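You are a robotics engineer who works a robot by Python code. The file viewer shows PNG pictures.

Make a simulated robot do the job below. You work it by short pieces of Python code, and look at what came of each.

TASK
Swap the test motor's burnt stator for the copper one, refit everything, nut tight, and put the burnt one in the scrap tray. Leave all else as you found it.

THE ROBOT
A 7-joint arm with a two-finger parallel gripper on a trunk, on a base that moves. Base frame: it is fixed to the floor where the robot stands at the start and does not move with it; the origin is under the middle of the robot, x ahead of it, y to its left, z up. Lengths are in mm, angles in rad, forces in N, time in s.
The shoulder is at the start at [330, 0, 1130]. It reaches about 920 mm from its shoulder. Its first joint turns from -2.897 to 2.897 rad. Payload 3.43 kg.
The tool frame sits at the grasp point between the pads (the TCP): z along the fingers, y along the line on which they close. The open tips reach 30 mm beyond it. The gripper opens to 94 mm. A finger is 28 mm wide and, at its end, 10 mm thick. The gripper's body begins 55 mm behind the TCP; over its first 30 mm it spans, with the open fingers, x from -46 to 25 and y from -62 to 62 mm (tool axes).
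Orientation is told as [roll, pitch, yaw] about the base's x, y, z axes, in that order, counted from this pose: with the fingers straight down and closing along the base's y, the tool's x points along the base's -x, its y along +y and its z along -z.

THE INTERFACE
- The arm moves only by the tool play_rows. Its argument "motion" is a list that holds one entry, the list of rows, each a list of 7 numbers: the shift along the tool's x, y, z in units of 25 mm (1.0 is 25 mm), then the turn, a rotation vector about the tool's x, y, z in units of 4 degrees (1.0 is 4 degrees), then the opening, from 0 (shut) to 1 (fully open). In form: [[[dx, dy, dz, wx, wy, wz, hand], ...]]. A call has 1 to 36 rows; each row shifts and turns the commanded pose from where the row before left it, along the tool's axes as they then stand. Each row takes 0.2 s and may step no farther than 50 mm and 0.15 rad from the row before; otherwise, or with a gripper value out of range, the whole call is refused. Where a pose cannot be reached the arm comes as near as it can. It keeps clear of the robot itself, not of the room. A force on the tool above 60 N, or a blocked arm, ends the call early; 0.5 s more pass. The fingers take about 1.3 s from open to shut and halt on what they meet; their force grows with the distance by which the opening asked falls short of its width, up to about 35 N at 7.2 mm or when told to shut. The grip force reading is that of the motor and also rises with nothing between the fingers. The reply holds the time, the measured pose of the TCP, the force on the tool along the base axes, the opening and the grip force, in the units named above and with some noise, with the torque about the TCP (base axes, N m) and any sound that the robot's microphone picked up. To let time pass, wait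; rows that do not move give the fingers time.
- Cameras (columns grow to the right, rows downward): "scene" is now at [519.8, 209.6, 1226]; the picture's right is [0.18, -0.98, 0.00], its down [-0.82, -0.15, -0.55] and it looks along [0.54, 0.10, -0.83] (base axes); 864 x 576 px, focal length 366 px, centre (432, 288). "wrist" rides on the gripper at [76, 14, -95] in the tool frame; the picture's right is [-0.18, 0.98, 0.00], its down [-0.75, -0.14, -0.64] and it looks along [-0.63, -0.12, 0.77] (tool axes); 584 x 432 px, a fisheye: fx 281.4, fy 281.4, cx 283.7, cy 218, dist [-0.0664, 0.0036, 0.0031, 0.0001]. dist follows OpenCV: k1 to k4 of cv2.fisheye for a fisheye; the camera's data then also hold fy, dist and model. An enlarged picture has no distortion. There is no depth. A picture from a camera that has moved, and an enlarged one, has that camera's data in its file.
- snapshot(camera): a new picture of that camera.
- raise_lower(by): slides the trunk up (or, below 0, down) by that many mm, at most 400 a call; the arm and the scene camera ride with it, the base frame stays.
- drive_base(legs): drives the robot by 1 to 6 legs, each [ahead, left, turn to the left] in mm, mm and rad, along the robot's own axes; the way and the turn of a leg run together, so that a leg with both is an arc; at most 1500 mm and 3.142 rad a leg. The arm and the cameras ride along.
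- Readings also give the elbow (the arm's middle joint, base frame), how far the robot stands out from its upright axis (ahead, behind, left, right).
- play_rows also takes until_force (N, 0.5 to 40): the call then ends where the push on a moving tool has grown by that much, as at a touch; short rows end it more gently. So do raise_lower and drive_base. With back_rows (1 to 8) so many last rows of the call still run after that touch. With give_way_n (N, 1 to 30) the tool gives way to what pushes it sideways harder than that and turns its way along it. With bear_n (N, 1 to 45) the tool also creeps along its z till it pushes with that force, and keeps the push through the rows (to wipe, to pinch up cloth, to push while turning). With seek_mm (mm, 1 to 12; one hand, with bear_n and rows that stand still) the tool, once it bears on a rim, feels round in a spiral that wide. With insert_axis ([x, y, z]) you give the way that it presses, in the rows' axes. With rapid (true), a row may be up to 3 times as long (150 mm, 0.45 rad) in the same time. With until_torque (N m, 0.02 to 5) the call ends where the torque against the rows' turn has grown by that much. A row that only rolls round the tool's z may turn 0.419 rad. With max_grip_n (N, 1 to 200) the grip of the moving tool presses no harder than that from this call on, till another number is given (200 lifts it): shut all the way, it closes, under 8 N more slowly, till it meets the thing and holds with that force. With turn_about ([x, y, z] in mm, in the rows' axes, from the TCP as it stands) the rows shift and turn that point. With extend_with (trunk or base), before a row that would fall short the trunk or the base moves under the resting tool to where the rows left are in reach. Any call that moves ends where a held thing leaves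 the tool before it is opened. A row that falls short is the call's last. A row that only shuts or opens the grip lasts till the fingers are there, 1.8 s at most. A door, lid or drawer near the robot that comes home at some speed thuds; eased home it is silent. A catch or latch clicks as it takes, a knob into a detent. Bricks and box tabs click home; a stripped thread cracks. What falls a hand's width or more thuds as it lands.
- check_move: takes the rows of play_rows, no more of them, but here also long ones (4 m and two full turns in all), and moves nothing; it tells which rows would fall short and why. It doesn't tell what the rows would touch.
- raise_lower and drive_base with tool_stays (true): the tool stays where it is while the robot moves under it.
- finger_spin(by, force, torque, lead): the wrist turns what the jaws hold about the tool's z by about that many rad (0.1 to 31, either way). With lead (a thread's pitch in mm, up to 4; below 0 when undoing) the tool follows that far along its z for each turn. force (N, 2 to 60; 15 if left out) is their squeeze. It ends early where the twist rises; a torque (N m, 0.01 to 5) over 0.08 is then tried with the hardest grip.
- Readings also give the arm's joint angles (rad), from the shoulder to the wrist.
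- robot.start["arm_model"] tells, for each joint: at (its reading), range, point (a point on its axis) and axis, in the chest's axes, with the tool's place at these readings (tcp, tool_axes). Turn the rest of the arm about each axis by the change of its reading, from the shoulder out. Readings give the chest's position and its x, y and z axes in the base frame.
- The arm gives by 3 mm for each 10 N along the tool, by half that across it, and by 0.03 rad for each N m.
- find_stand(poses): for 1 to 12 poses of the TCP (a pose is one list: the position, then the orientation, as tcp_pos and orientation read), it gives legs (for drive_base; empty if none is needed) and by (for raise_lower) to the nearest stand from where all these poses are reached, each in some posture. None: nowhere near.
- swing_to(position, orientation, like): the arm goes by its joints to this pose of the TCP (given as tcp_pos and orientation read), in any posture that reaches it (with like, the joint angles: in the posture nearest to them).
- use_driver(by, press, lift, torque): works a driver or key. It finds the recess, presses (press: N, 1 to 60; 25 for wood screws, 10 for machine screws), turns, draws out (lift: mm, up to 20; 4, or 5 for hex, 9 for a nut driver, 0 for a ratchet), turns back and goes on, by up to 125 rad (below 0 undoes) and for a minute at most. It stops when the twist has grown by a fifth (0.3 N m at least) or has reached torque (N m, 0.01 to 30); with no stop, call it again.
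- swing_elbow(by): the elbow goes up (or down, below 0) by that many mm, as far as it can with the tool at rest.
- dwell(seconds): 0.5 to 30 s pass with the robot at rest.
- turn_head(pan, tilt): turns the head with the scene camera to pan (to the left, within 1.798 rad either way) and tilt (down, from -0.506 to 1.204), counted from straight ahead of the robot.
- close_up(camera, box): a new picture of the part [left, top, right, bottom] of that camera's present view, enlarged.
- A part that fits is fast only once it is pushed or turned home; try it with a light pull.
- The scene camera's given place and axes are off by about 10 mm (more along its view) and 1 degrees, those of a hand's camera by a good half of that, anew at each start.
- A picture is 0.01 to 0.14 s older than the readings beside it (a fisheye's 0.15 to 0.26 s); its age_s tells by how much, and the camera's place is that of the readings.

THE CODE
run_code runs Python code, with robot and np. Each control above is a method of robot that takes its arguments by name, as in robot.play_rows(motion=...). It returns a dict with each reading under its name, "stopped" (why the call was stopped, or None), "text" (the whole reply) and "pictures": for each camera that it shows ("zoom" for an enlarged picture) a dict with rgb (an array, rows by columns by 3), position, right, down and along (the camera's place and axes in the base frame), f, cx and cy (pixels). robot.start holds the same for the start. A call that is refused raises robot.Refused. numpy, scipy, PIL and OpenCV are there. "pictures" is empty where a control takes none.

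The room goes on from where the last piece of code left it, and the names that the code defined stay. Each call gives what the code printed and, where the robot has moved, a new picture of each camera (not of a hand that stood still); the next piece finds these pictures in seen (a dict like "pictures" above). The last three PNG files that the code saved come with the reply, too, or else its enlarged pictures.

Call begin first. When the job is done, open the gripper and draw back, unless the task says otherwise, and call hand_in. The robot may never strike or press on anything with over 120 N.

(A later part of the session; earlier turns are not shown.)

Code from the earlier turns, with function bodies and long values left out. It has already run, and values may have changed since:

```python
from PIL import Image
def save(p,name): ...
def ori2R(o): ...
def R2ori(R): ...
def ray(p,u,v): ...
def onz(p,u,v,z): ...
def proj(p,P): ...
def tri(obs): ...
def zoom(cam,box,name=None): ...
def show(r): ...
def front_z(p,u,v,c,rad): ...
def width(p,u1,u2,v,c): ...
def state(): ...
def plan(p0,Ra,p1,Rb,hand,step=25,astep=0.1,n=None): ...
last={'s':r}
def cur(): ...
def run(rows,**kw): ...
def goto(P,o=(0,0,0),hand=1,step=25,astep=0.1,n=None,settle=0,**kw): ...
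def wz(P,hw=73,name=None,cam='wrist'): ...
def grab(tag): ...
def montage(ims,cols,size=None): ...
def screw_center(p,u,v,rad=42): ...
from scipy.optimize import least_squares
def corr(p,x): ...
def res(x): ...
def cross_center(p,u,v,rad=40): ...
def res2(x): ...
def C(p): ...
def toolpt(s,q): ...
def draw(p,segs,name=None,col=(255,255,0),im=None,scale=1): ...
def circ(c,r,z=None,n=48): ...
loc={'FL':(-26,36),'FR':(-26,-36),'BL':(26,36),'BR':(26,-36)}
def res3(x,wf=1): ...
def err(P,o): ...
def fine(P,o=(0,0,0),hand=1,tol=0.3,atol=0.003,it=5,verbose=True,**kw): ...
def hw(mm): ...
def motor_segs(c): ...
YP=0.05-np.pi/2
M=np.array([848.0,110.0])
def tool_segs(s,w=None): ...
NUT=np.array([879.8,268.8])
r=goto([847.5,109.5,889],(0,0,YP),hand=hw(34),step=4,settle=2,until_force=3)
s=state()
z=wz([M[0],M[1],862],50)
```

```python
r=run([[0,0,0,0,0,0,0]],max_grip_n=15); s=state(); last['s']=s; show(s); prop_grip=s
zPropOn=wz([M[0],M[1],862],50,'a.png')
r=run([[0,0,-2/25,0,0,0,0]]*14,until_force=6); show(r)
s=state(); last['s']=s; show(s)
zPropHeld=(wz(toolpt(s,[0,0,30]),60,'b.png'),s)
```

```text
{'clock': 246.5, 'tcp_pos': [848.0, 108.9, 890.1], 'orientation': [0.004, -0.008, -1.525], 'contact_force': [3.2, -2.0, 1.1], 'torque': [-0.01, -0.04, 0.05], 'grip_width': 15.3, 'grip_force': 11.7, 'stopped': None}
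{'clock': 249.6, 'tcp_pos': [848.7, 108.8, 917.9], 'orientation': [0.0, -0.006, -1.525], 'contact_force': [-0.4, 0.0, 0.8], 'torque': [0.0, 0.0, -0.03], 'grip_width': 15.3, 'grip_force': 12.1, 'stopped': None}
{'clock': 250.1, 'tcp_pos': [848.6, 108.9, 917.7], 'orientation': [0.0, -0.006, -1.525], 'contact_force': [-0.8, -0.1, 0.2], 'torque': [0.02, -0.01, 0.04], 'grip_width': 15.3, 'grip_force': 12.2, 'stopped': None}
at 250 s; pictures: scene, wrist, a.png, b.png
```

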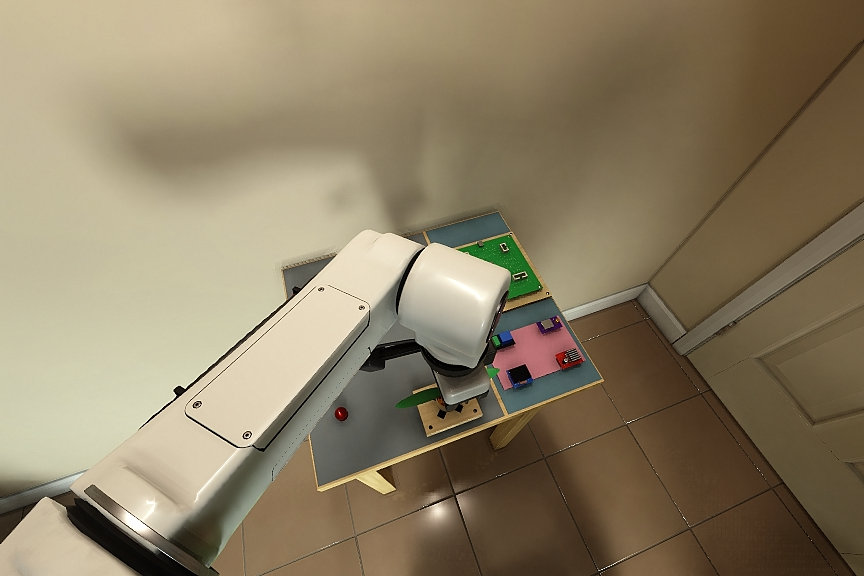

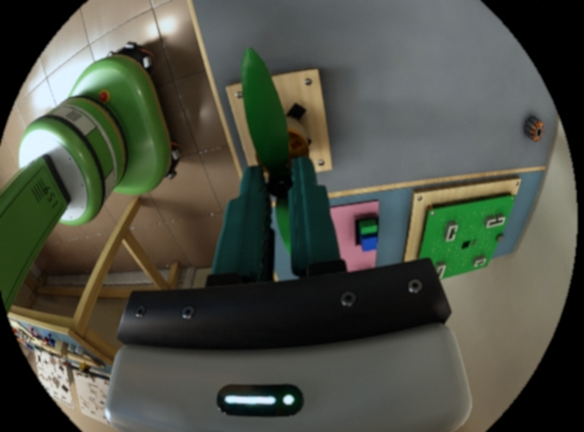

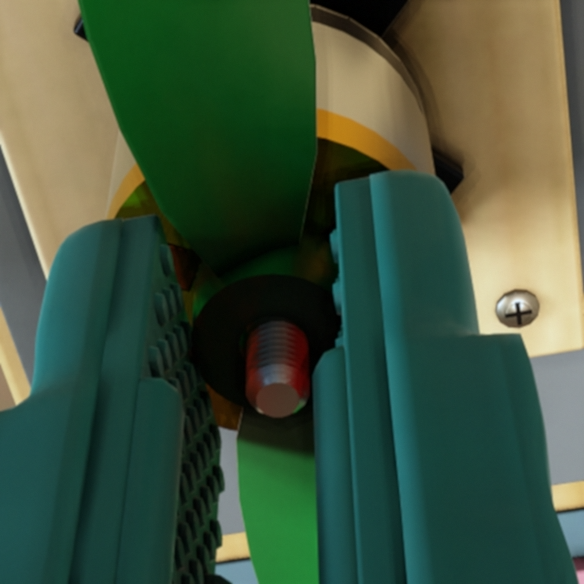

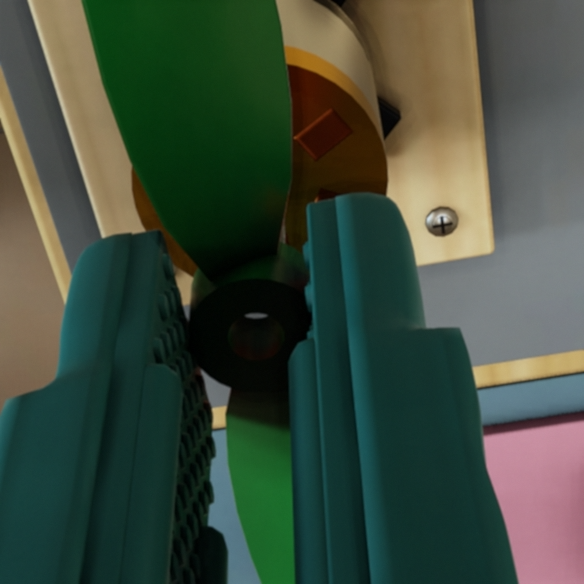

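```python
PROP=np.array([975,190.])
r=goto([*M,935],(0,0,YP),hand=0,step=10)
r=goto([*PROP,925],(0,0,YP),hand=0,step=15)
r=goto([*PROP,845],(0,0,YP),hand=0,step=12,settle=2); show(r)
r=run([[0,0,1/25,0,0,0,0]]*16,until_force=2.0); show(r)
s=state(); last['s']=s; show(s); prop_place=s
z=wz(toolpt(s,[0,0,30]),60,'a.png')
```

```text
{'clock': 255.4, 'tcp_pos': [975.3, 188.8, 843.1], 'orientation': [-0.001, 0.0, -1.523], 'contact_force': [-0.3, 0.2, 0.1], 'torque': [-0.01, 0.01, 0.0], 'grip_width': 15.3, 'grip_force': 12.6, 'stopped': None}
{'clock': 258.3, 'tcp_pos': [975.2, 188.5, 833.3], 'orientation': [-0.001, 0.0, -1.523], 'contact_force': [-0.1, -0.4, 1.7], 'torque': [0.0, 0.01, 0.02], 'grip_width': 15.3, 'grip_force': 12.0, 'stopped': "stopped in row 12: the force on the tool changed by as much as was asked; the commanded pose now lies on the row's line, as far along as the tool got"}
{'clock': 258.8, 'tcp_pos': [975.2, 188.5, 833.3], 'orientation': [0.001, 0.0, -1.523], 'contact_force': [-0.7, 0.2, 1.6], 'torque': [-0.04, 0.02, -0.03], 'grip_width': 15.3, 'grip_force': 12.6, 'stopped': None}
at 259 s; pictures: scene, wrist, a.png
```

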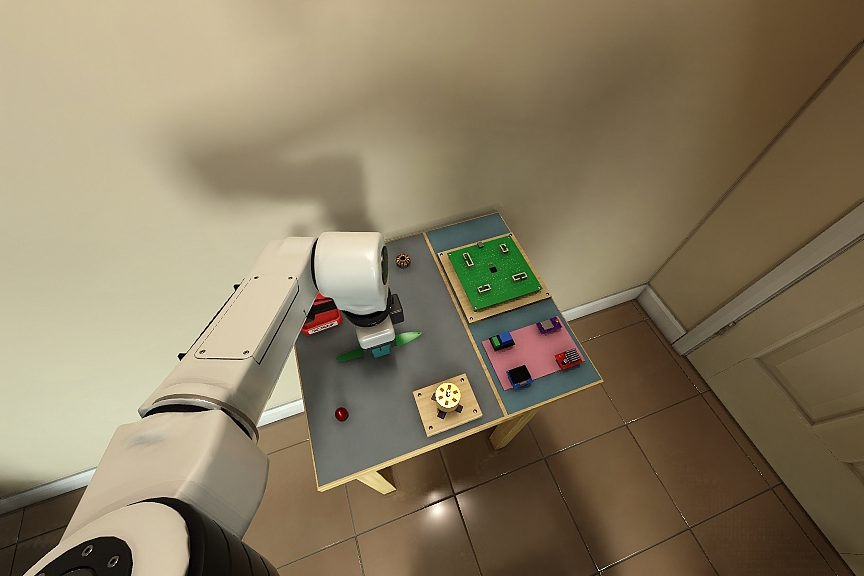

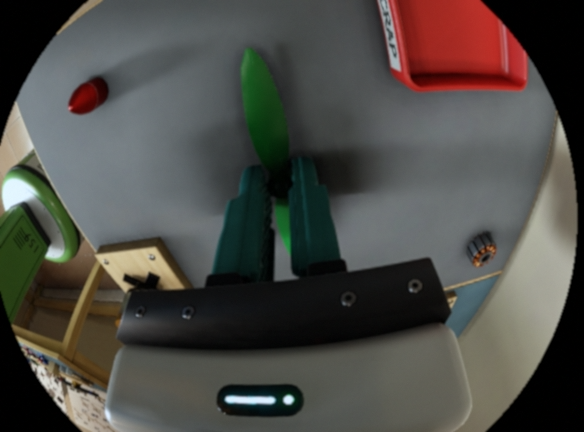

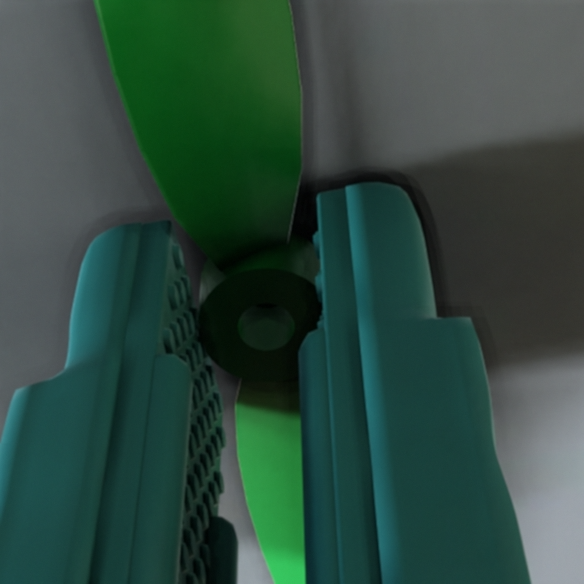

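```python
r=run([[0,0,0,0,0,0,hw(34)]]*2); show(r)
r=goto([975.2,188.5,870],(0,0,YP),hand=hw(34),step=8,settle=2); s=state(); last['s']=s
PROP=np.array([975.2,188.5])
z=wz([*PROP,805],70)
draw(C(z),[circ(PROP,8,809.3)],'a.png',col=(0,255,255))
r=goto([*PROP,925],(0,0,YP),hand=hw(54),step=15)
r=goto([*M,925],(0,0,0),hand=hw(54),step=15,astep=0.12,settle=2); s=state(); last['s']=s; show(s)
z=wz([M[0],M[1],850],50)
draw(C(z),[circ(M,17.75,856.4),circ(M,17.75,825.7),circ(M,2.0,875)],'b.png',col=(0,255,255),scale=1.5);
```

```text
{'clock': 259.7, 'tcp_pos': [974.8, 188.5, 833.3], 'orientation': [-0.001, 0.0, -1.523], 'contact_force': [0.5, 0.5, -0.1], 'torque': [-0.04, 0.02, 0.03], 'grip_width': 34.5, 'grip_force': 0.1, 'stopped': None}
{'clock': 266.4, 'tcp_pos': [847.4, 109.5, 924.6], 'orientation': [0.002, 0.0, -0.002], 'contact_force': [-0.7, 0.4, -0.5], 'torque': [-0.03, 0.03, 0.03], 'grip_width': 54.4, 'grip_force': 0.1, 'stopped': None}
at 266 s; pictures: scene, wrist, a.png, b.png
```

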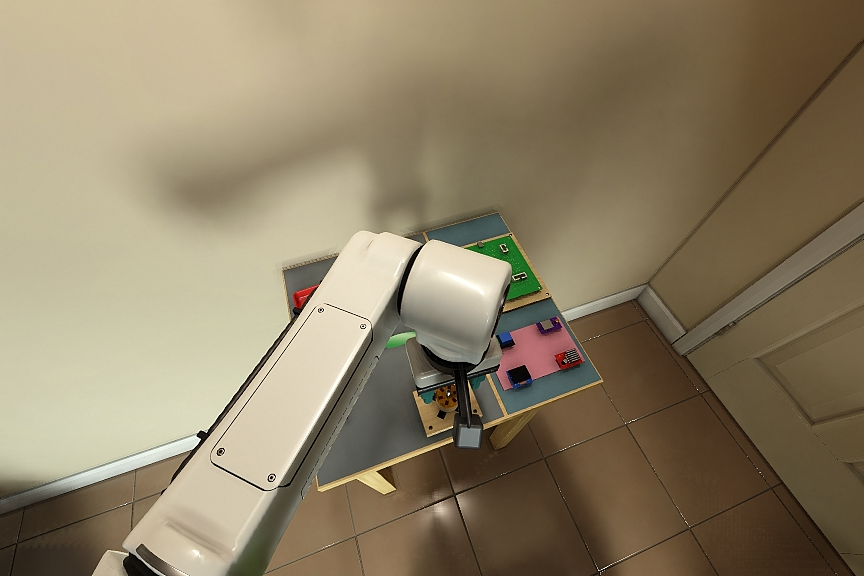

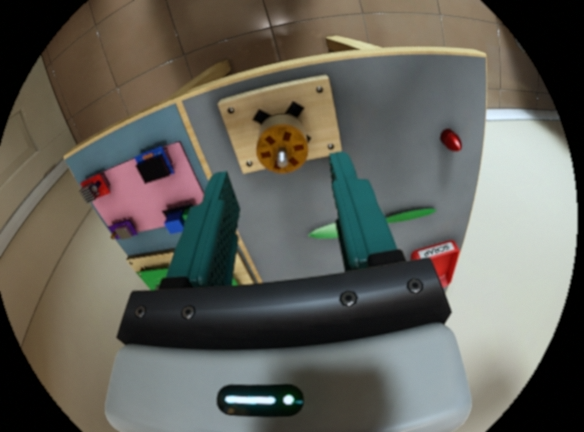

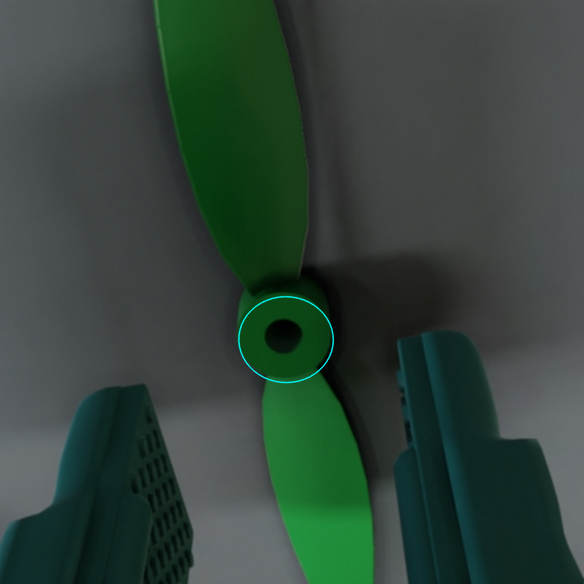

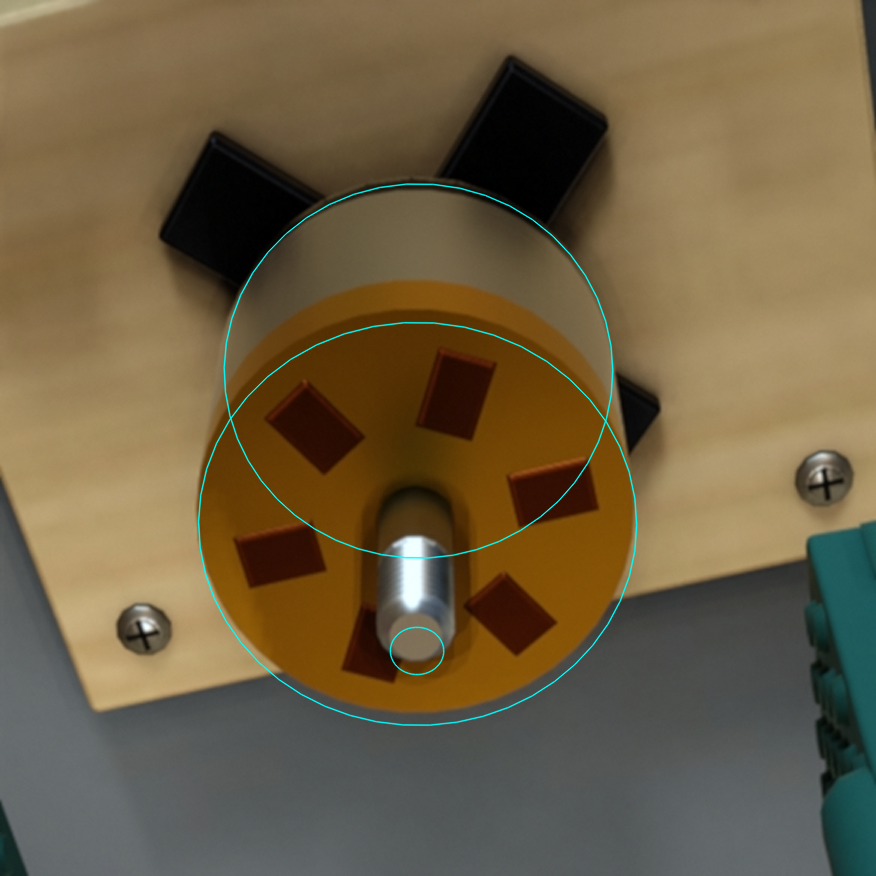

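```python
M=np.array([847.6,109.9])
r=goto([*M,895],hand=hw(54),step=10)
r=goto([*M,865],hand=hw(54),step=4,settle=2,until_force=3); s=state(); last['s']=s; show(s)
z=wz([M[0],M[1],850],65)
draw(C(z),[circ(M,17.75,856.4),circ(M,17.75,825.7),circ(M,2.0,875)],'a.png',col=(0,255,255));
r=run([[0,0,0,0,0,0,0]],max_grip_n=30); s=state(); last['s']=s; show(s); bell_grip=s
zBellOn=(wz([M[0],M[1],850],65,'b.png'),s)
for i in range(3):
    r=run([[0,0,-1/25,0,0,0,0]]*3+[[0,0,0,0,0,0,0]]*2,until_force=20); show(r)
    if r['stopped']: break
z=wz([M[0],M[1],850],65,'c.png')
```

```text
{'clock': 270.3, 'tcp_pos': [848.2, 111.4, 864.3], 'orientation': [0.002, 0.0, -0.002], 'contact_force': [0.7, -0.1, -0.5], 'torque': [-0.01, -0.03, -0.02], 'grip_width': 54.4, 'grip_force': 0.3, 'stopped': None}
{'clock': 272.2, 'tcp_pos': [848.3, 111.2, 863.6], 'orientation': [-0.001, 0.001, 0.008], 'contact_force': [-0.3, -0.1, -0.4], 'torque': [-0.04, 0.02, 0.01], 'grip_width': 35.0, 'grip_force': 27.2, 'stopped': None}
{'clock': 273.4, 'tcp_pos': [849.4, 110.2, 866.4], 'orientation': [-0.001, 0.001, 0.008], 'contact_force': [-0.1, -0.3, 0.1], 'torque': [0.02, 0.0, 0.02], 'grip_width': 35.0, 'grip_force': 27.5, 'stopped': None}
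{'clock': 274.6, 'tcp_pos': [849.1, 110.4, 868.6], 'orientation': [-0.001, 0.001, 0.008], 'contact_force': [-0.5, -0.4, -1.0], 'torque': [-0.01, 0.0, -0.01], 'grip_width': 35.0, 'grip_force': 27.6, 'stopped': None}
{'clock': 275.8, 'tcp_pos': [848.1, 110.3, 871.9], 'orientation': [-0.001, 0.001, 0.008], 'contact_force': [-0.6, -0.1, -0.3], 'torque': [0.01, -0.01, 0.03], 'grip_width': 35.0, 'grip_force': 27.1, 'stopped': None}
at 276 s; pictures: scene, wrist, a.png, b.png, c.png
```

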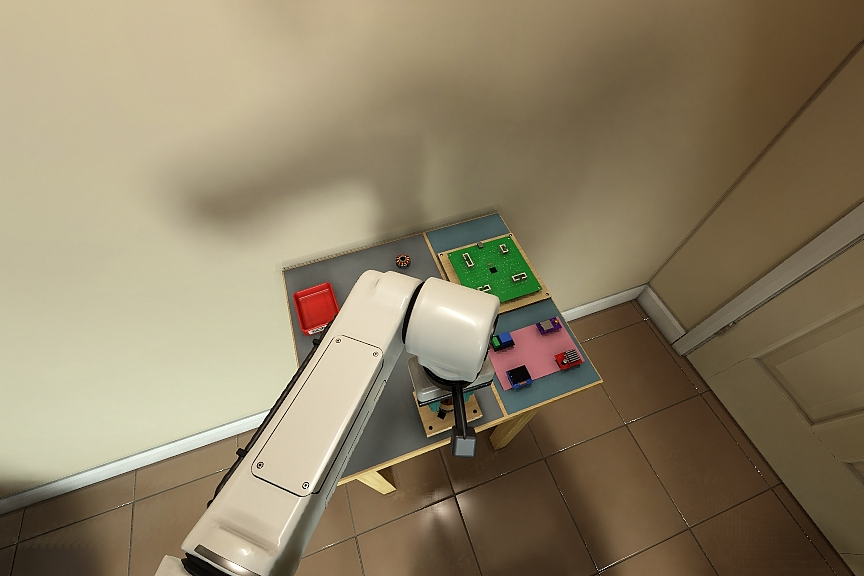

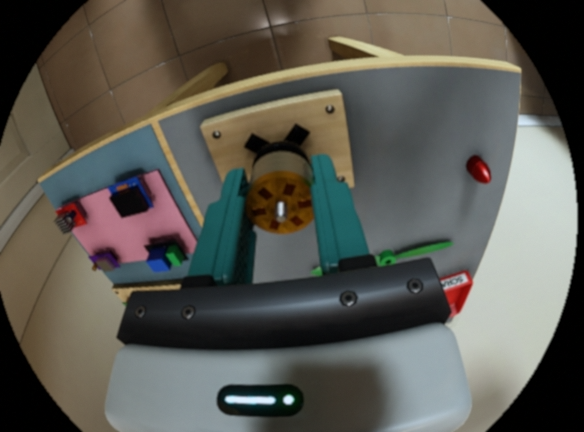

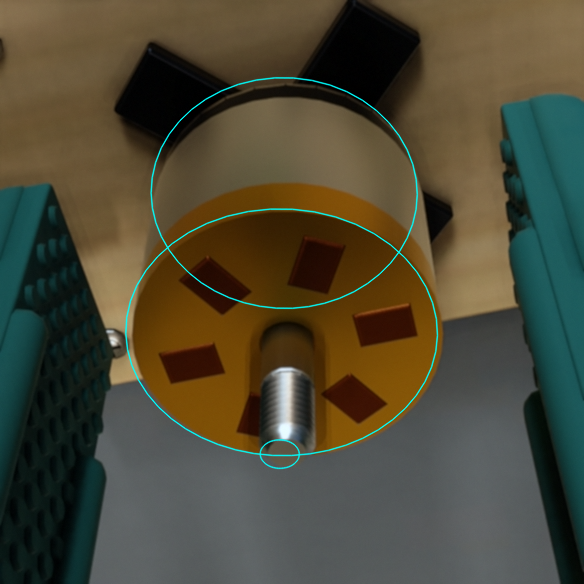

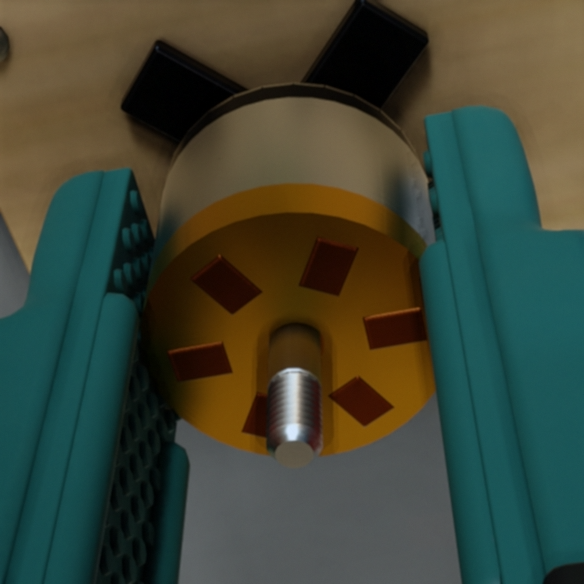

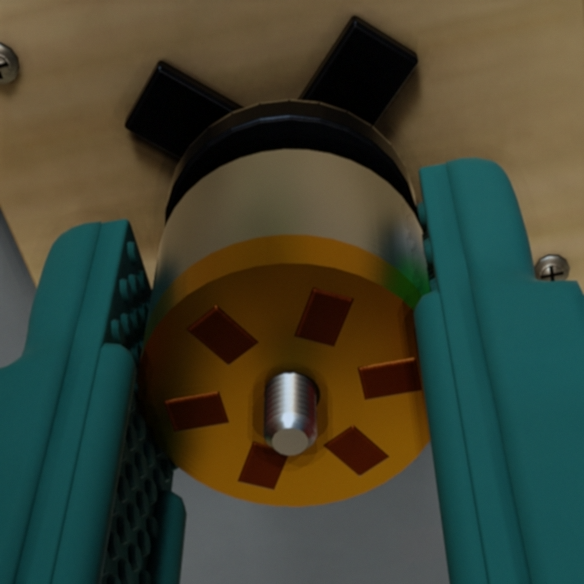

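```python
r=goto([848.2,110.3,925],(0,0,0.008),hand=0,step=3,until_force=8); show(r)
if not r['stopped']:
    s=state(); last['s']=s
    zBellHeld=(wz(toolpt(s,[0,0,20]),65,'a.png'),s)
    BELL=np.array([915,175.])
    r=goto([*BELL,925],hand=0,step=12,settle=2); s=state(); last['s']=s; show(s)
    z=wz([M[0],M[1],845],45,'b.png'); zBurnt1=z
```

```text
{'clock': 279.8, 'tcp_pos': [849.3, 111.4, 926.5], 'orientation': [-0.001, 0.001, 0.008], 'contact_force': [0.2, 0.6, -0.8], 'torque': [0.01, -0.03, 0.02], 'grip_width': 35.0, 'grip_force': 27.6, 'stopped': None}
{'clock': 282.8, 'tcp_pos': [913.0, 173.4, 925.0], 'orientation': [0.0, -0.001, 0.0], 'contact_force': [-0.5, 0.0, -0.9], 'torque': [0.03, 0.02, 0.03], 'grip_width': 35.0, 'grip_force': 27.5, 'stopped': None}
at 283 s; pictures: scene, wrist, a.png, b.png
```

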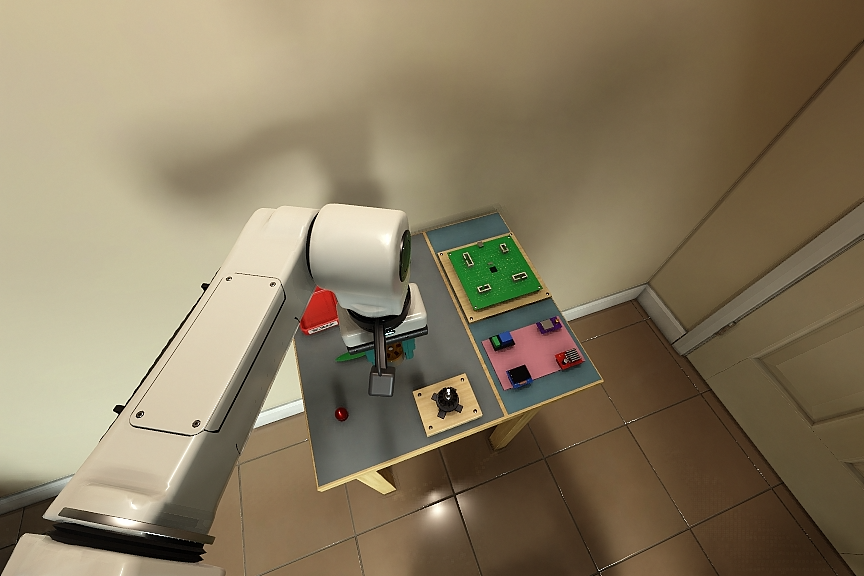

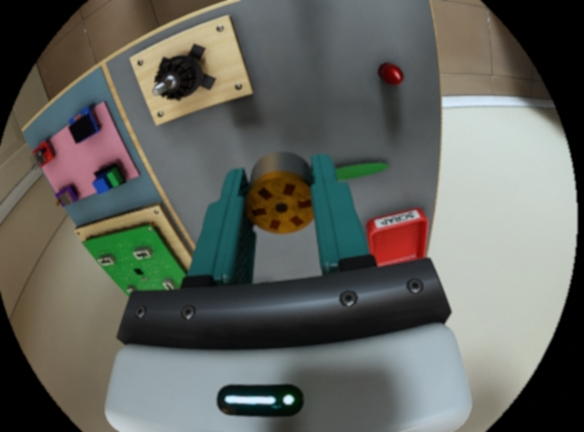

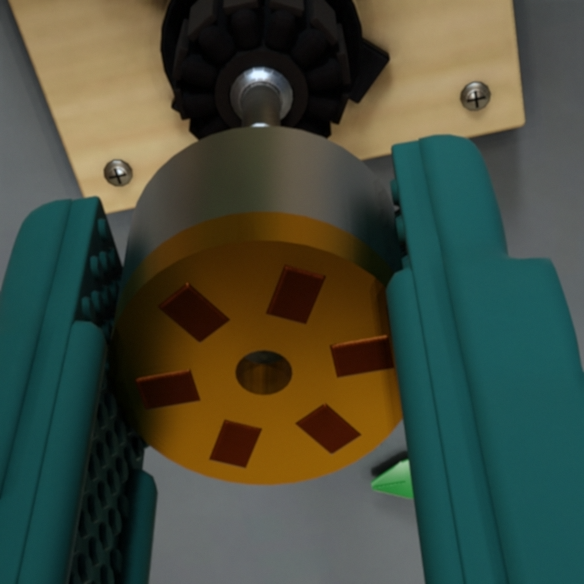

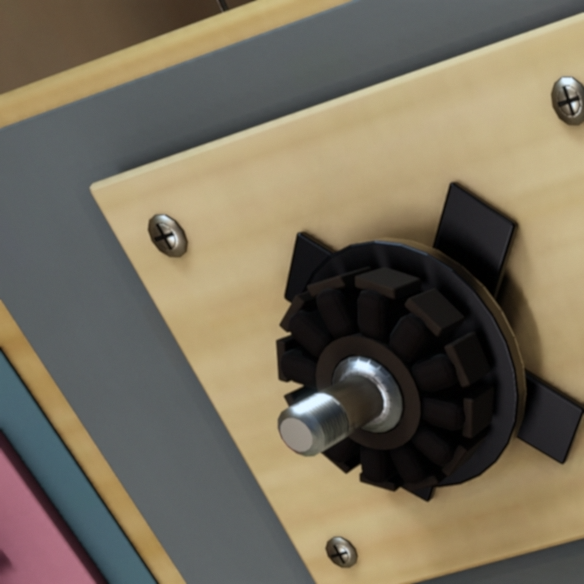

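```python
BELL=np.array([915,195.])
r=goto([*BELL,845],hand=0,step=10,settle=2); show(r)
r=run([[0,0,1/25,0,0,0,0]]*16,until_force=2.5); show(r)
s=state(); last['s']=s; show(s); bell_place=s
if s['tcp_pos'][2]<836:
    r=run([[0,0,0,0,0,0,hw(54)]]*2); show(r)
    BELL=np.array(s['tcp_pos'][:2])
    r=goto([*BELL,875],hand=hw(54),step=8,settle=2); s=state(); last['s']=s
    z=wz([*BELL,820],60)
    draw(C(z),[circ(BELL,17.75,826.2),circ(BELL,3.3,826.2)],'a.png',col=(0,255,255))
    r=goto([*BELL,925],hand=hw(48),step=15)
    r=goto([*M,920],hand=hw(48),step=15,settle=2); s=state(); last['s']=s; show(s)
    z=wz([M[0],M[1],845],45); zBurnt2=z
    draw(C(z),[circ(M,17.75,830.2),circ(M,14.7,845),circ(M,7.5,848),circ(M,5,848),circ(M,2.0,874.5)],'b.png',col=(0,255,255),scale=1.5)
```

```text
{'clock': 285.1, 'tcp_pos': [916.7, 194.6, 845.1], 'orientation': [-0.002, 0.001, 0.0], 'contact_force': [0.7, 0.6, -0.9], 'torque': [-0.01, 0.0, 0.04], 'grip_width': 35.0, 'grip_force': 27.1, 'stopped': None}
{'clock': 288.6, 'tcp_pos': [917.1, 195.8, 832.1], 'orientation': [-0.002, -0.001, 0.0], 'contact_force': [-0.7, 0.6, 0.8], 'torque': [0.02, 0.03, 0.02], 'grip_width': 35.0, 'grip_force': 27.7, 'stopped': "stopped in row 15: the force on the tool changed by as much as was asked; the commanded pose now lies on the row's line, as far along as the tool got"}
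{'clock': 289.1, 'tcp_pos': [917.1, 195.8, 832.1], 'orientation': [-0.002, -0.001, 0.0], 'contact_force': [-0.6, -1.0, 0.4], 'torque': [-0.01, -0.03, 0.0], 'grip_width': 35.0, 'grip_force': 27.5, 'stopped': None}
{'clock': 290.0, 'tcp_pos': [917.2, 195.7, 831.8], 'orientation': [-0.002, -0.002, -0.006], 'contact_force': [0.2, 0.1, -1.3], 'torque': [0.01, 0.02, -0.03], 'grip_width': 53.9, 'grip_force': 0.0, 'stopped': None}
{'clock': 296.0, 'tcp_pos': [849.6, 111.7, 918.0], 'orientation': [-0.002, -0.01, -0.002], 'contact_force': [-0.3, -0.8, -0.5], 'torque': [0.03, -0.02, -0.02], 'grip_width': 47.9, 'grip_force': 0.1, 'stopped': None}
at 296 s; pictures: scene, wrist, a.png, b.png
```

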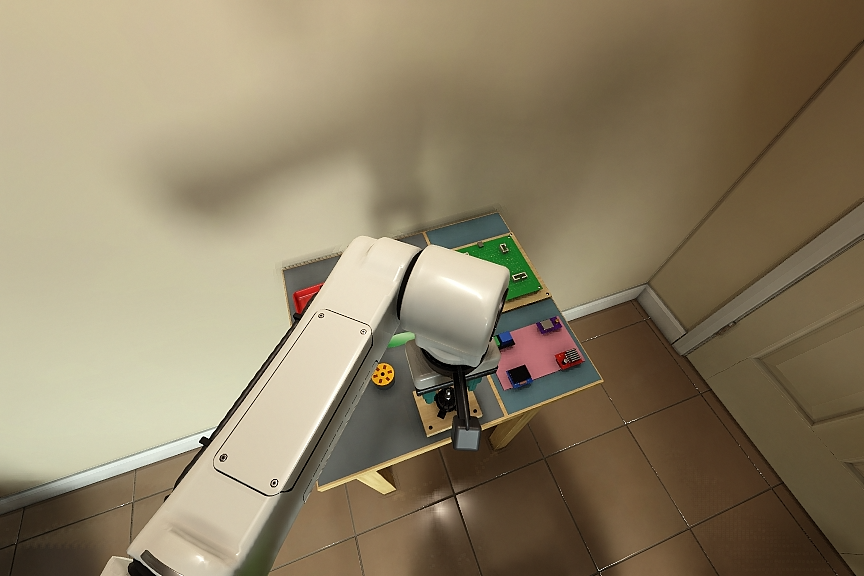

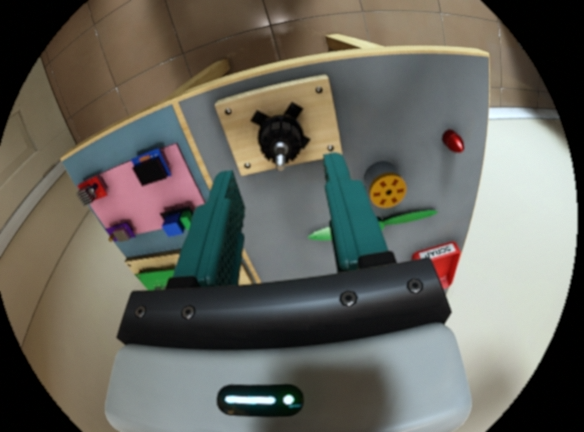

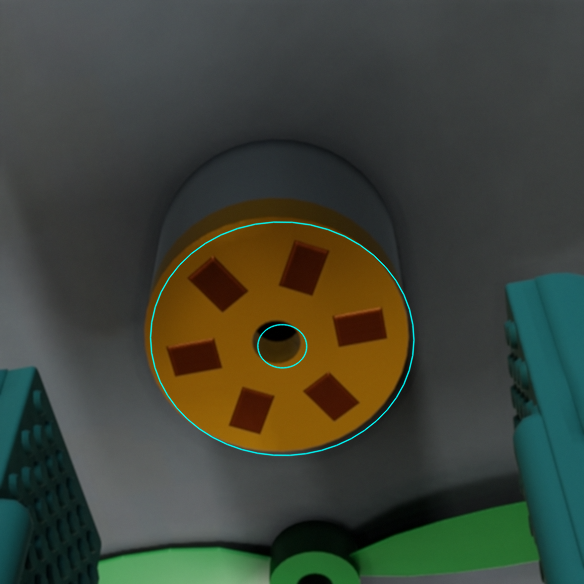

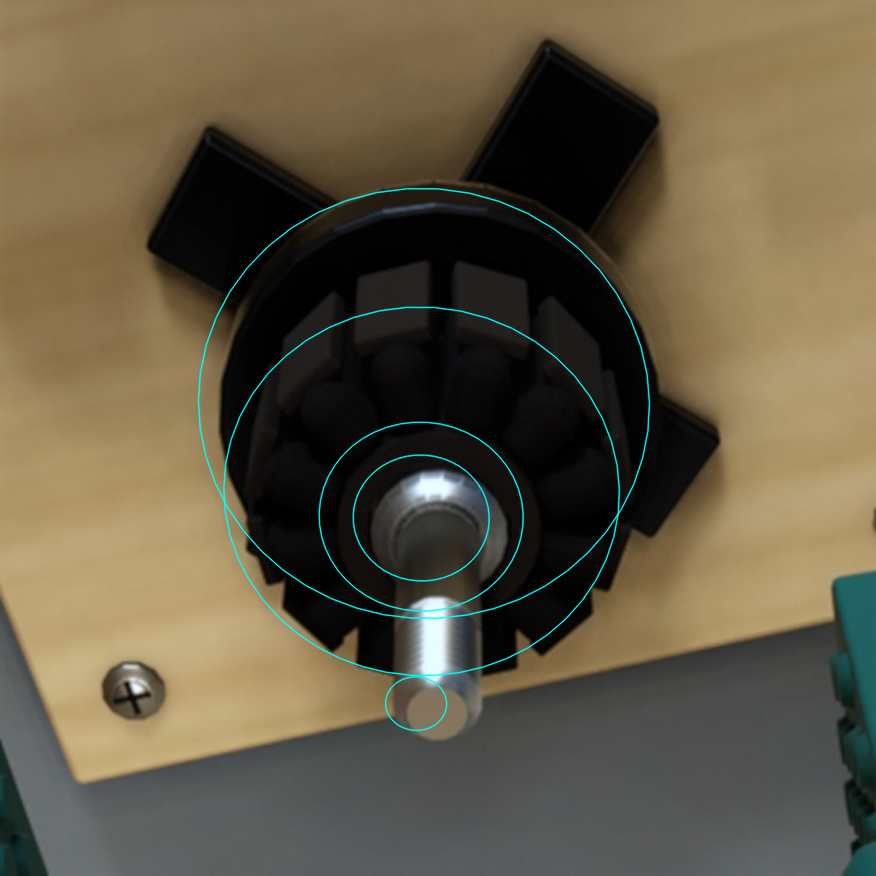

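```python
MC=np.array([847.8,109.9]); TH=0.051
SCR={k:np.array([MC[0]+a*np.cos(TH)-b*np.sin(TH),MC[1]+a*np.sin(TH)+b*np.cos(TH),813.8]) for k,(a,b) in loc.items()}
def locate(verbose=True):
    """apparent position of the motor axis in the present (reading) frame"""
    ob=[]
    for k,P in SCR.items():
        p=C(wz(P,30)); u,v=proj(p,P)[0]
        if not(30<u<554 and 30<v<554): continue
        c=cross_center(p,u,v,rad=36)
        if c is None: continue
        uu,vv,cen,a=c
        if np.hypot(uu-cen[0],vv-cen[1])>3: continue
        ob.append((k,p,uu,vv))
    def f(t,ob):
        out=[]
        for k,p,u,v in ob:
            o,d=ray(p,u,v); out+=list(np.cross(d,SCR[k]+t-o)/0.1)
        return np.array(out+[t[2]/0.7])
    if len(ob)<1: print('no screws'); return None
    so=least_squares(f,np.zeros(3),args=(ob,),loss='soft_l1')
    e=np.linalg.norm(f(so.x,ob)[:-1].reshape(-1,3),axis=1)*0.1
    if verbose: print('screws',[o[0] for o in ob],'offset',so.x,'res',e)
    return so.x
t=locate()
r=goto([*MC,890],(0,0,0.05),hand=hw(46),step=8,settle=2); s=state(); last['s']=s; show(s); t=locate()
r=goto([*(MC+t[:2]),864.5],(0,0,0.05),hand=hw(46),step=4,settle=2,until_force=3); s=state(); last['s']=s; show(s); t=locate()
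Mt=MC+t[:2]
z=wz([*MC,848],60)
draw(C(z),[circ(Mt,17.75,830.2),circ(Mt,14.7,845),circ(Mt,7.5,848),circ(Mt,2.0,874.5)],'b.png',col=(0,255,255),scale=1.5);
```

```text
screws ['FL', 'FR', 'BL', 'BR'] offset [0.91  1.061 0.334] res [0.086 0.048 0.039 0.08 ]
{'clock': 298.7, 'tcp_pos': [846.4, 109.0, 891.2], 'orientation': [0.0, 0.0, 0.048], 'contact_force': [0.5, -0.5, 0.3], 'torque': [-0.02, -0.02, 0.05], 'grip_width': 46.2, 'grip_force': 0.0, 'stopped': None}
screws ['FL', 'FR', 'BR'] offset [ 0.433  0.535 -0.899] res [0.023 0.022 0.055]
{'clock': 301.1, 'tcp_pos': [847.4, 110.3, 864.4], 'orientation': [0.0, 0.0, 0.048], 'contact_force': [-0.3, 0.5, 0.3], 'torque': [0.0, -0.02, 0.01], 'grip_width': 46.2, 'grip_force': 0.0, 'stopped': None}
screws ['FL', 'FR'] offset [ 0.196  0.38  -0.646] res [0.043 0.047]
at 301 s; pictures: scene, wrist, b.png
```

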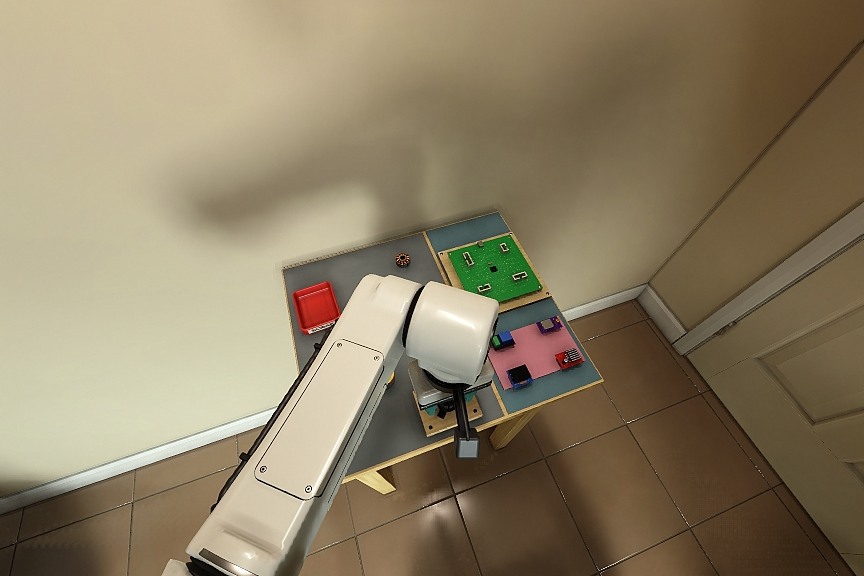

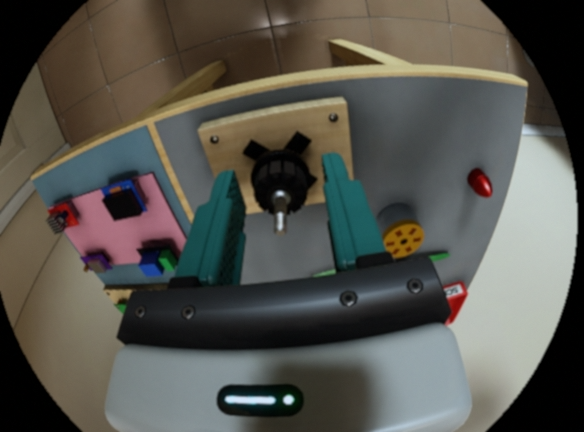

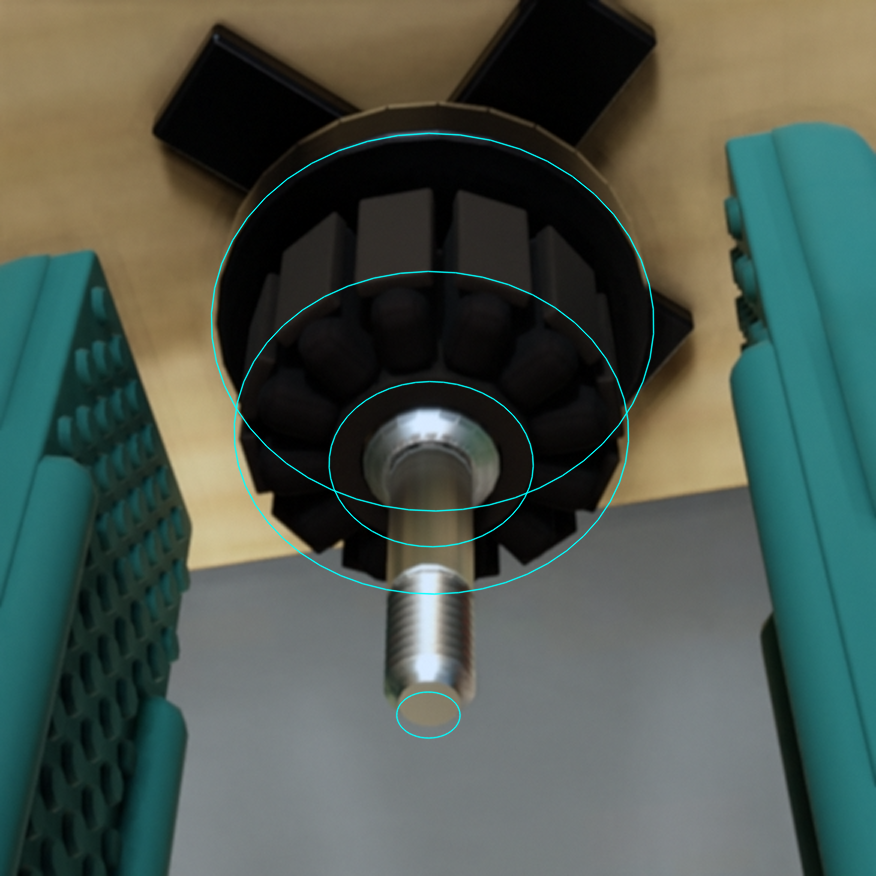

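```python
r=run([[0,0,0,0,0,0,0]],max_grip_n=22); s=state(); last['s']=s; show(s); burnt_grip=s
t=locate()
zStatOn=(wz([*MC,848],60,'a.png'),s)
r=run([[0,0,-1/25,0,0,0,0]]*6+[[0,0,0,0,0,0,0]]*2,until_force=15); show(r)
z=wz([*MC,848],60,'b.png')
if not r['stopped']:
    r=goto([*(MC+[0.2,0.4]),925],(0,0,0.05),hand=0,step=3,until_force=8); show(r)
    s=state(); last['s']=s
    zBurntHeld=(wz(toolpt(s,[0,0,30]),65,'c.png'),s)
```

```text
{'clock': 303.0, 'tcp_pos': [847.8, 110.0, 864.7], 'orientation': [-0.001, 0.001, 0.047], 'contact_force': [-0.9, -1.4, 0.4], 'torque': [0.01, 0.02, 0.01], 'grip_width': 27.8, 'grip_force': 20.0, 'stopped': None}
screws ['FL', 'BL'] offset [ 0.88   1.714 -2.411] res [0.075 0.079]
{'clock': 304.8, 'tcp_pos': [847.5, 111.2, 870.2], 'orientation': [-0.004, -0.002, 0.047], 'contact_force': [2.0, -2.0, -0.8], 'torque': [-0.04, -0.06, 0.01], 'grip_width': 27.8, 'grip_force': 19.7, 'stopped': None}
{'clock': 309.0, 'tcp_pos': [847.3, 109.7, 926.7], 'orientation': [0.0, 0.007, 0.047], 'contact_force': [-1.2, 0.2, -0.7], 'torque': [-0.01, 0.01, 0.0], 'grip_width': 27.8, 'grip_force': 19.9, 'stopped': None}
at 310 s; pictures: scene, wrist, a.png, b.png, c.png
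```

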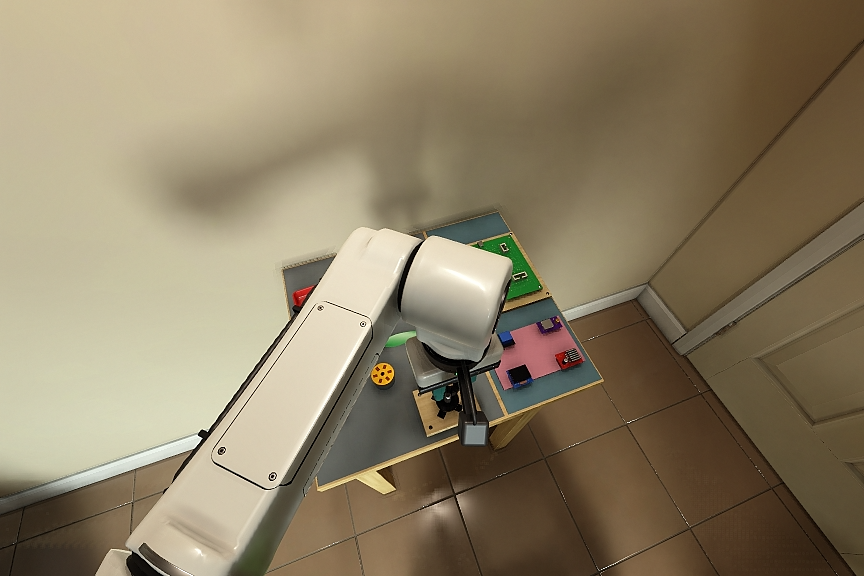

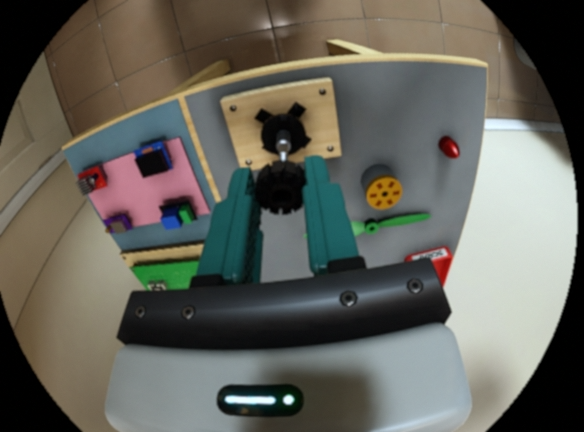

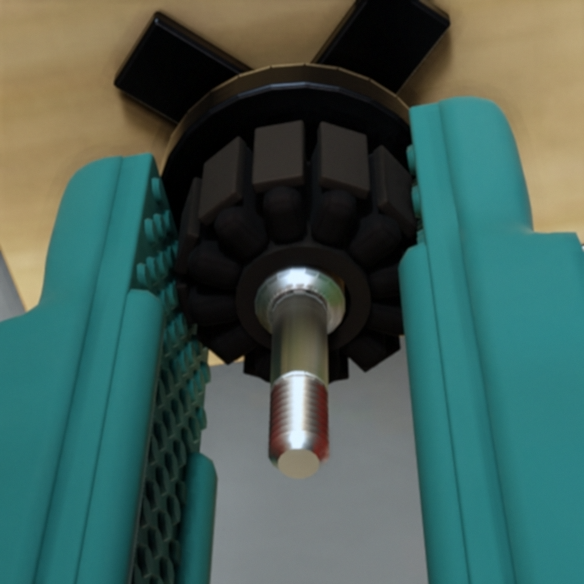

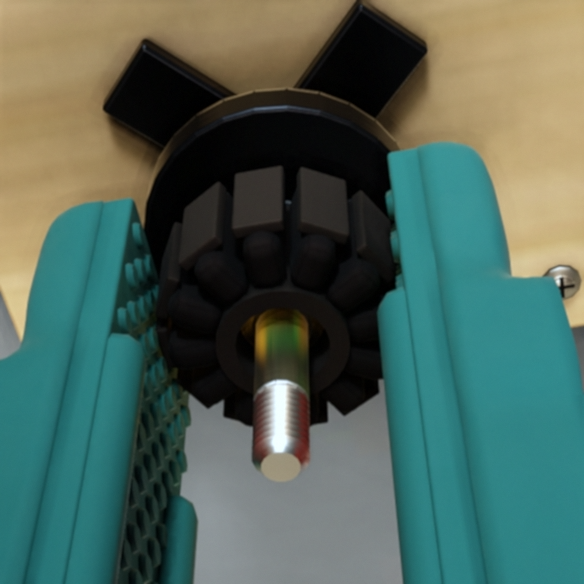

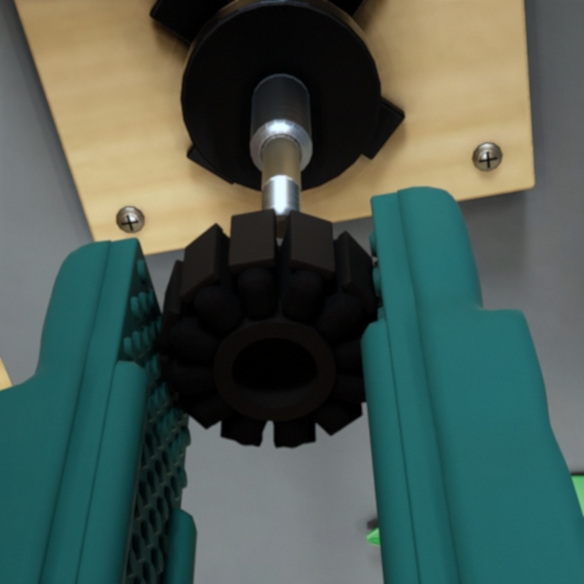

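```python
def chk(P,o=(0,0,0),hand=0):
    s=last['s']; rows=plan(s['tcp_pos'],ori2R(s['orientation']),P,ori2R(o),hand)
    print(P,robot.check_move(motion=[rows])['text'])
chk([1080,275,840]); chk([1137,104,834]); chk([1137,104,900])
r=goto([1030,265,925],hand=0,step=20,settle=2); s=state(); last['s']=s; print(s['text'])
zT1=wz([1078,275,810],110,'a.png')
r=goto([1075,275,915],(0,0,0.0),hand=0,step=15,settle=2); s=state(); last['s']=s; show(s)
zT2=wz([1078,275,810],110,'b.png')
```

```text
[1080, 275, 840] every row is in reach
[1137, 104, 834] every row is in reach
[1137, 104, 900] every row is in reach
clock: 312.9
tcp_pos: [1029.2, 264.9, 923.1]
orientation: [0.002, -0.002, 0.004]
contact_force: [-0.1, 0.0, -1.0]
mean force: [-0.07, -0.08, -0.37]
torque: [-0.01, 0.02, 0.01]
grip_width: 27.8
grip_force: 20.3
joint angles: [-1.166, 1.285, 1.618, 1.192, -1.318, -1.421, -0.059]
elbow: [707.6, 309.0, 1188.0]
trunk travel left (down, up): [-488.0, 122.0]
robot x, y, heading: [204.4, 1.0, -0.001]
stands out: [873.0, 450.0, 403.0, 290.0]
chest position: [530.7, -2.1, 1293.5]
chest axes: [[1.0, -0.0029, -0.0002], [0.0029, 1.0, -0.0001], [0.0002, 0.0001, 1.0]]
head pan, tilt: [-0.302, 1.0]
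stops so far: 1
{'clock': 314.7, 'tcp_pos': [1076.2, 275.7, 914.6], 'orientation': [0.002, -0.002, 0.004], 'contact_force': [0.0, 0.0, -0.1], 'torque': [-0.03, 0.02, -0.01], 'grip_width': 27.8, 'grip_force': 19.8, 'stopped': None}
at 315 s; pictures: scene, wrist, a.png, b.png
```

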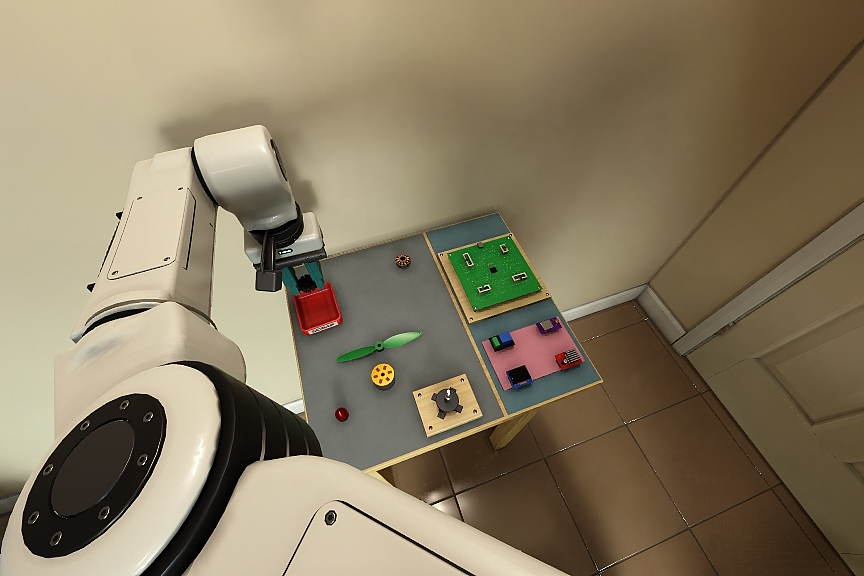

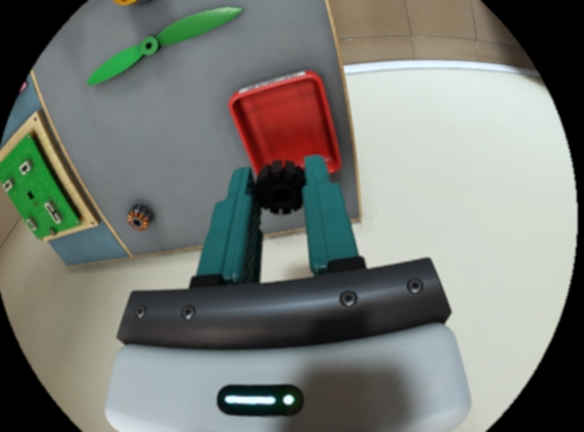

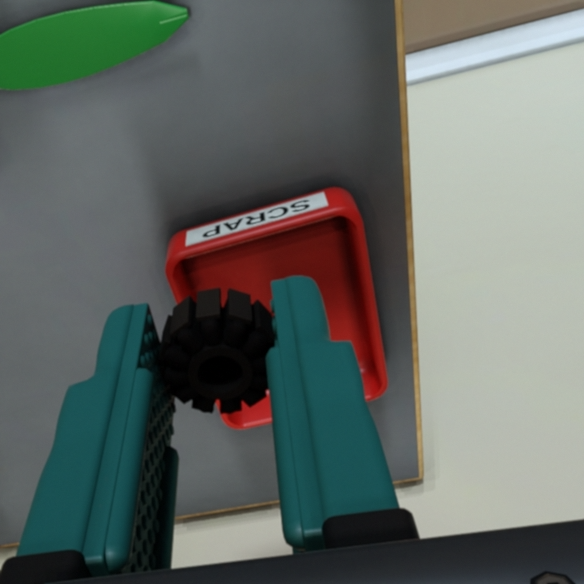

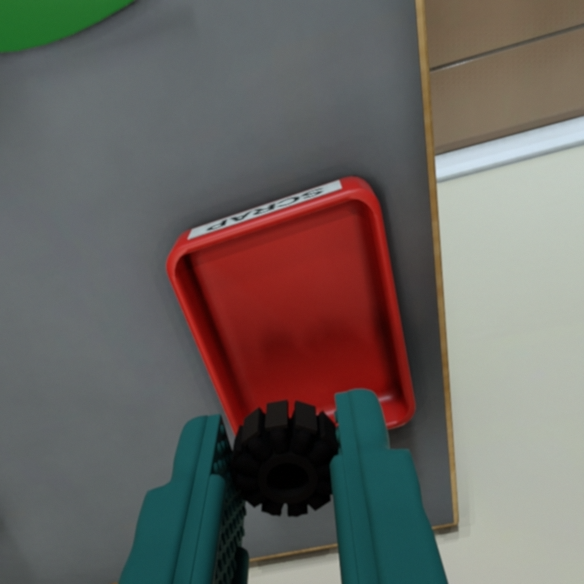

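```python
print(tri([(C(zT1),186,232),(C(zT2),191,229)]),tri([(C(zT1),328,206),(C(zT2),342,190)]))
for z_ in (820,825):
    print([onz(C(zT2),u,v,z_) for u,v in [(173,258),(372,192),(409,415)]],[onz(C(zT1),u,v,z_) for u,v in [(172,260),(352,207),(383,391),(228,425)]])
def rect(c,a,b,z,th=0.05):
    R=np.array([[np.cos(th),-np.sin(th)],[np.sin(th),np.cos(th)]])
    return np.array([[*(np.array(c)+R@[x,y]),z] for x,y in [(-a,-b),(a,-b),(a,b),(-a,b),(-a,-b)]])
TR=np.array([1077,280.])
i1=draw(C(zT1),[rect(TR,45,35,823)],col=(0,255,255)); i2=draw(C(zT2),[rect(TR,45,35,823)],col=(0,255,255))
Image.fromarray(montage([i1,i2],2)).save('a.png')
```

```text
(array([1032.229,  252.435,  818.868]), [0.45, 0.45]) (array([1028.263,  299.886,  828.135]), [0.37, 0.37])
[array([1039.025,  244.954,  820.   ]), array([1031.945,  309.379,  820.   ]), array([1110.222,  316.232,  820.   ])] [array([1041.031,  245.065,  820.   ]), array([1033.572,  308.107,  820.   ]), array([1113.531,  316.567,  820.   ]), array([1119.894,  250.708,  820.   ])]
[array([1037.808,  246.141,  825.   ]), array([1030.907,  308.935,  825.   ]), array([1107.202,  315.614,  825.   ])] [array([1038.7  ,  245.934,  825.   ]), array([1031.424,  307.432,  825.   ]), array([1109.425,  315.686,  825.   ]), array([1115.632,  251.439,  825.   ])]
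at 315 s; pictures: a.png
```

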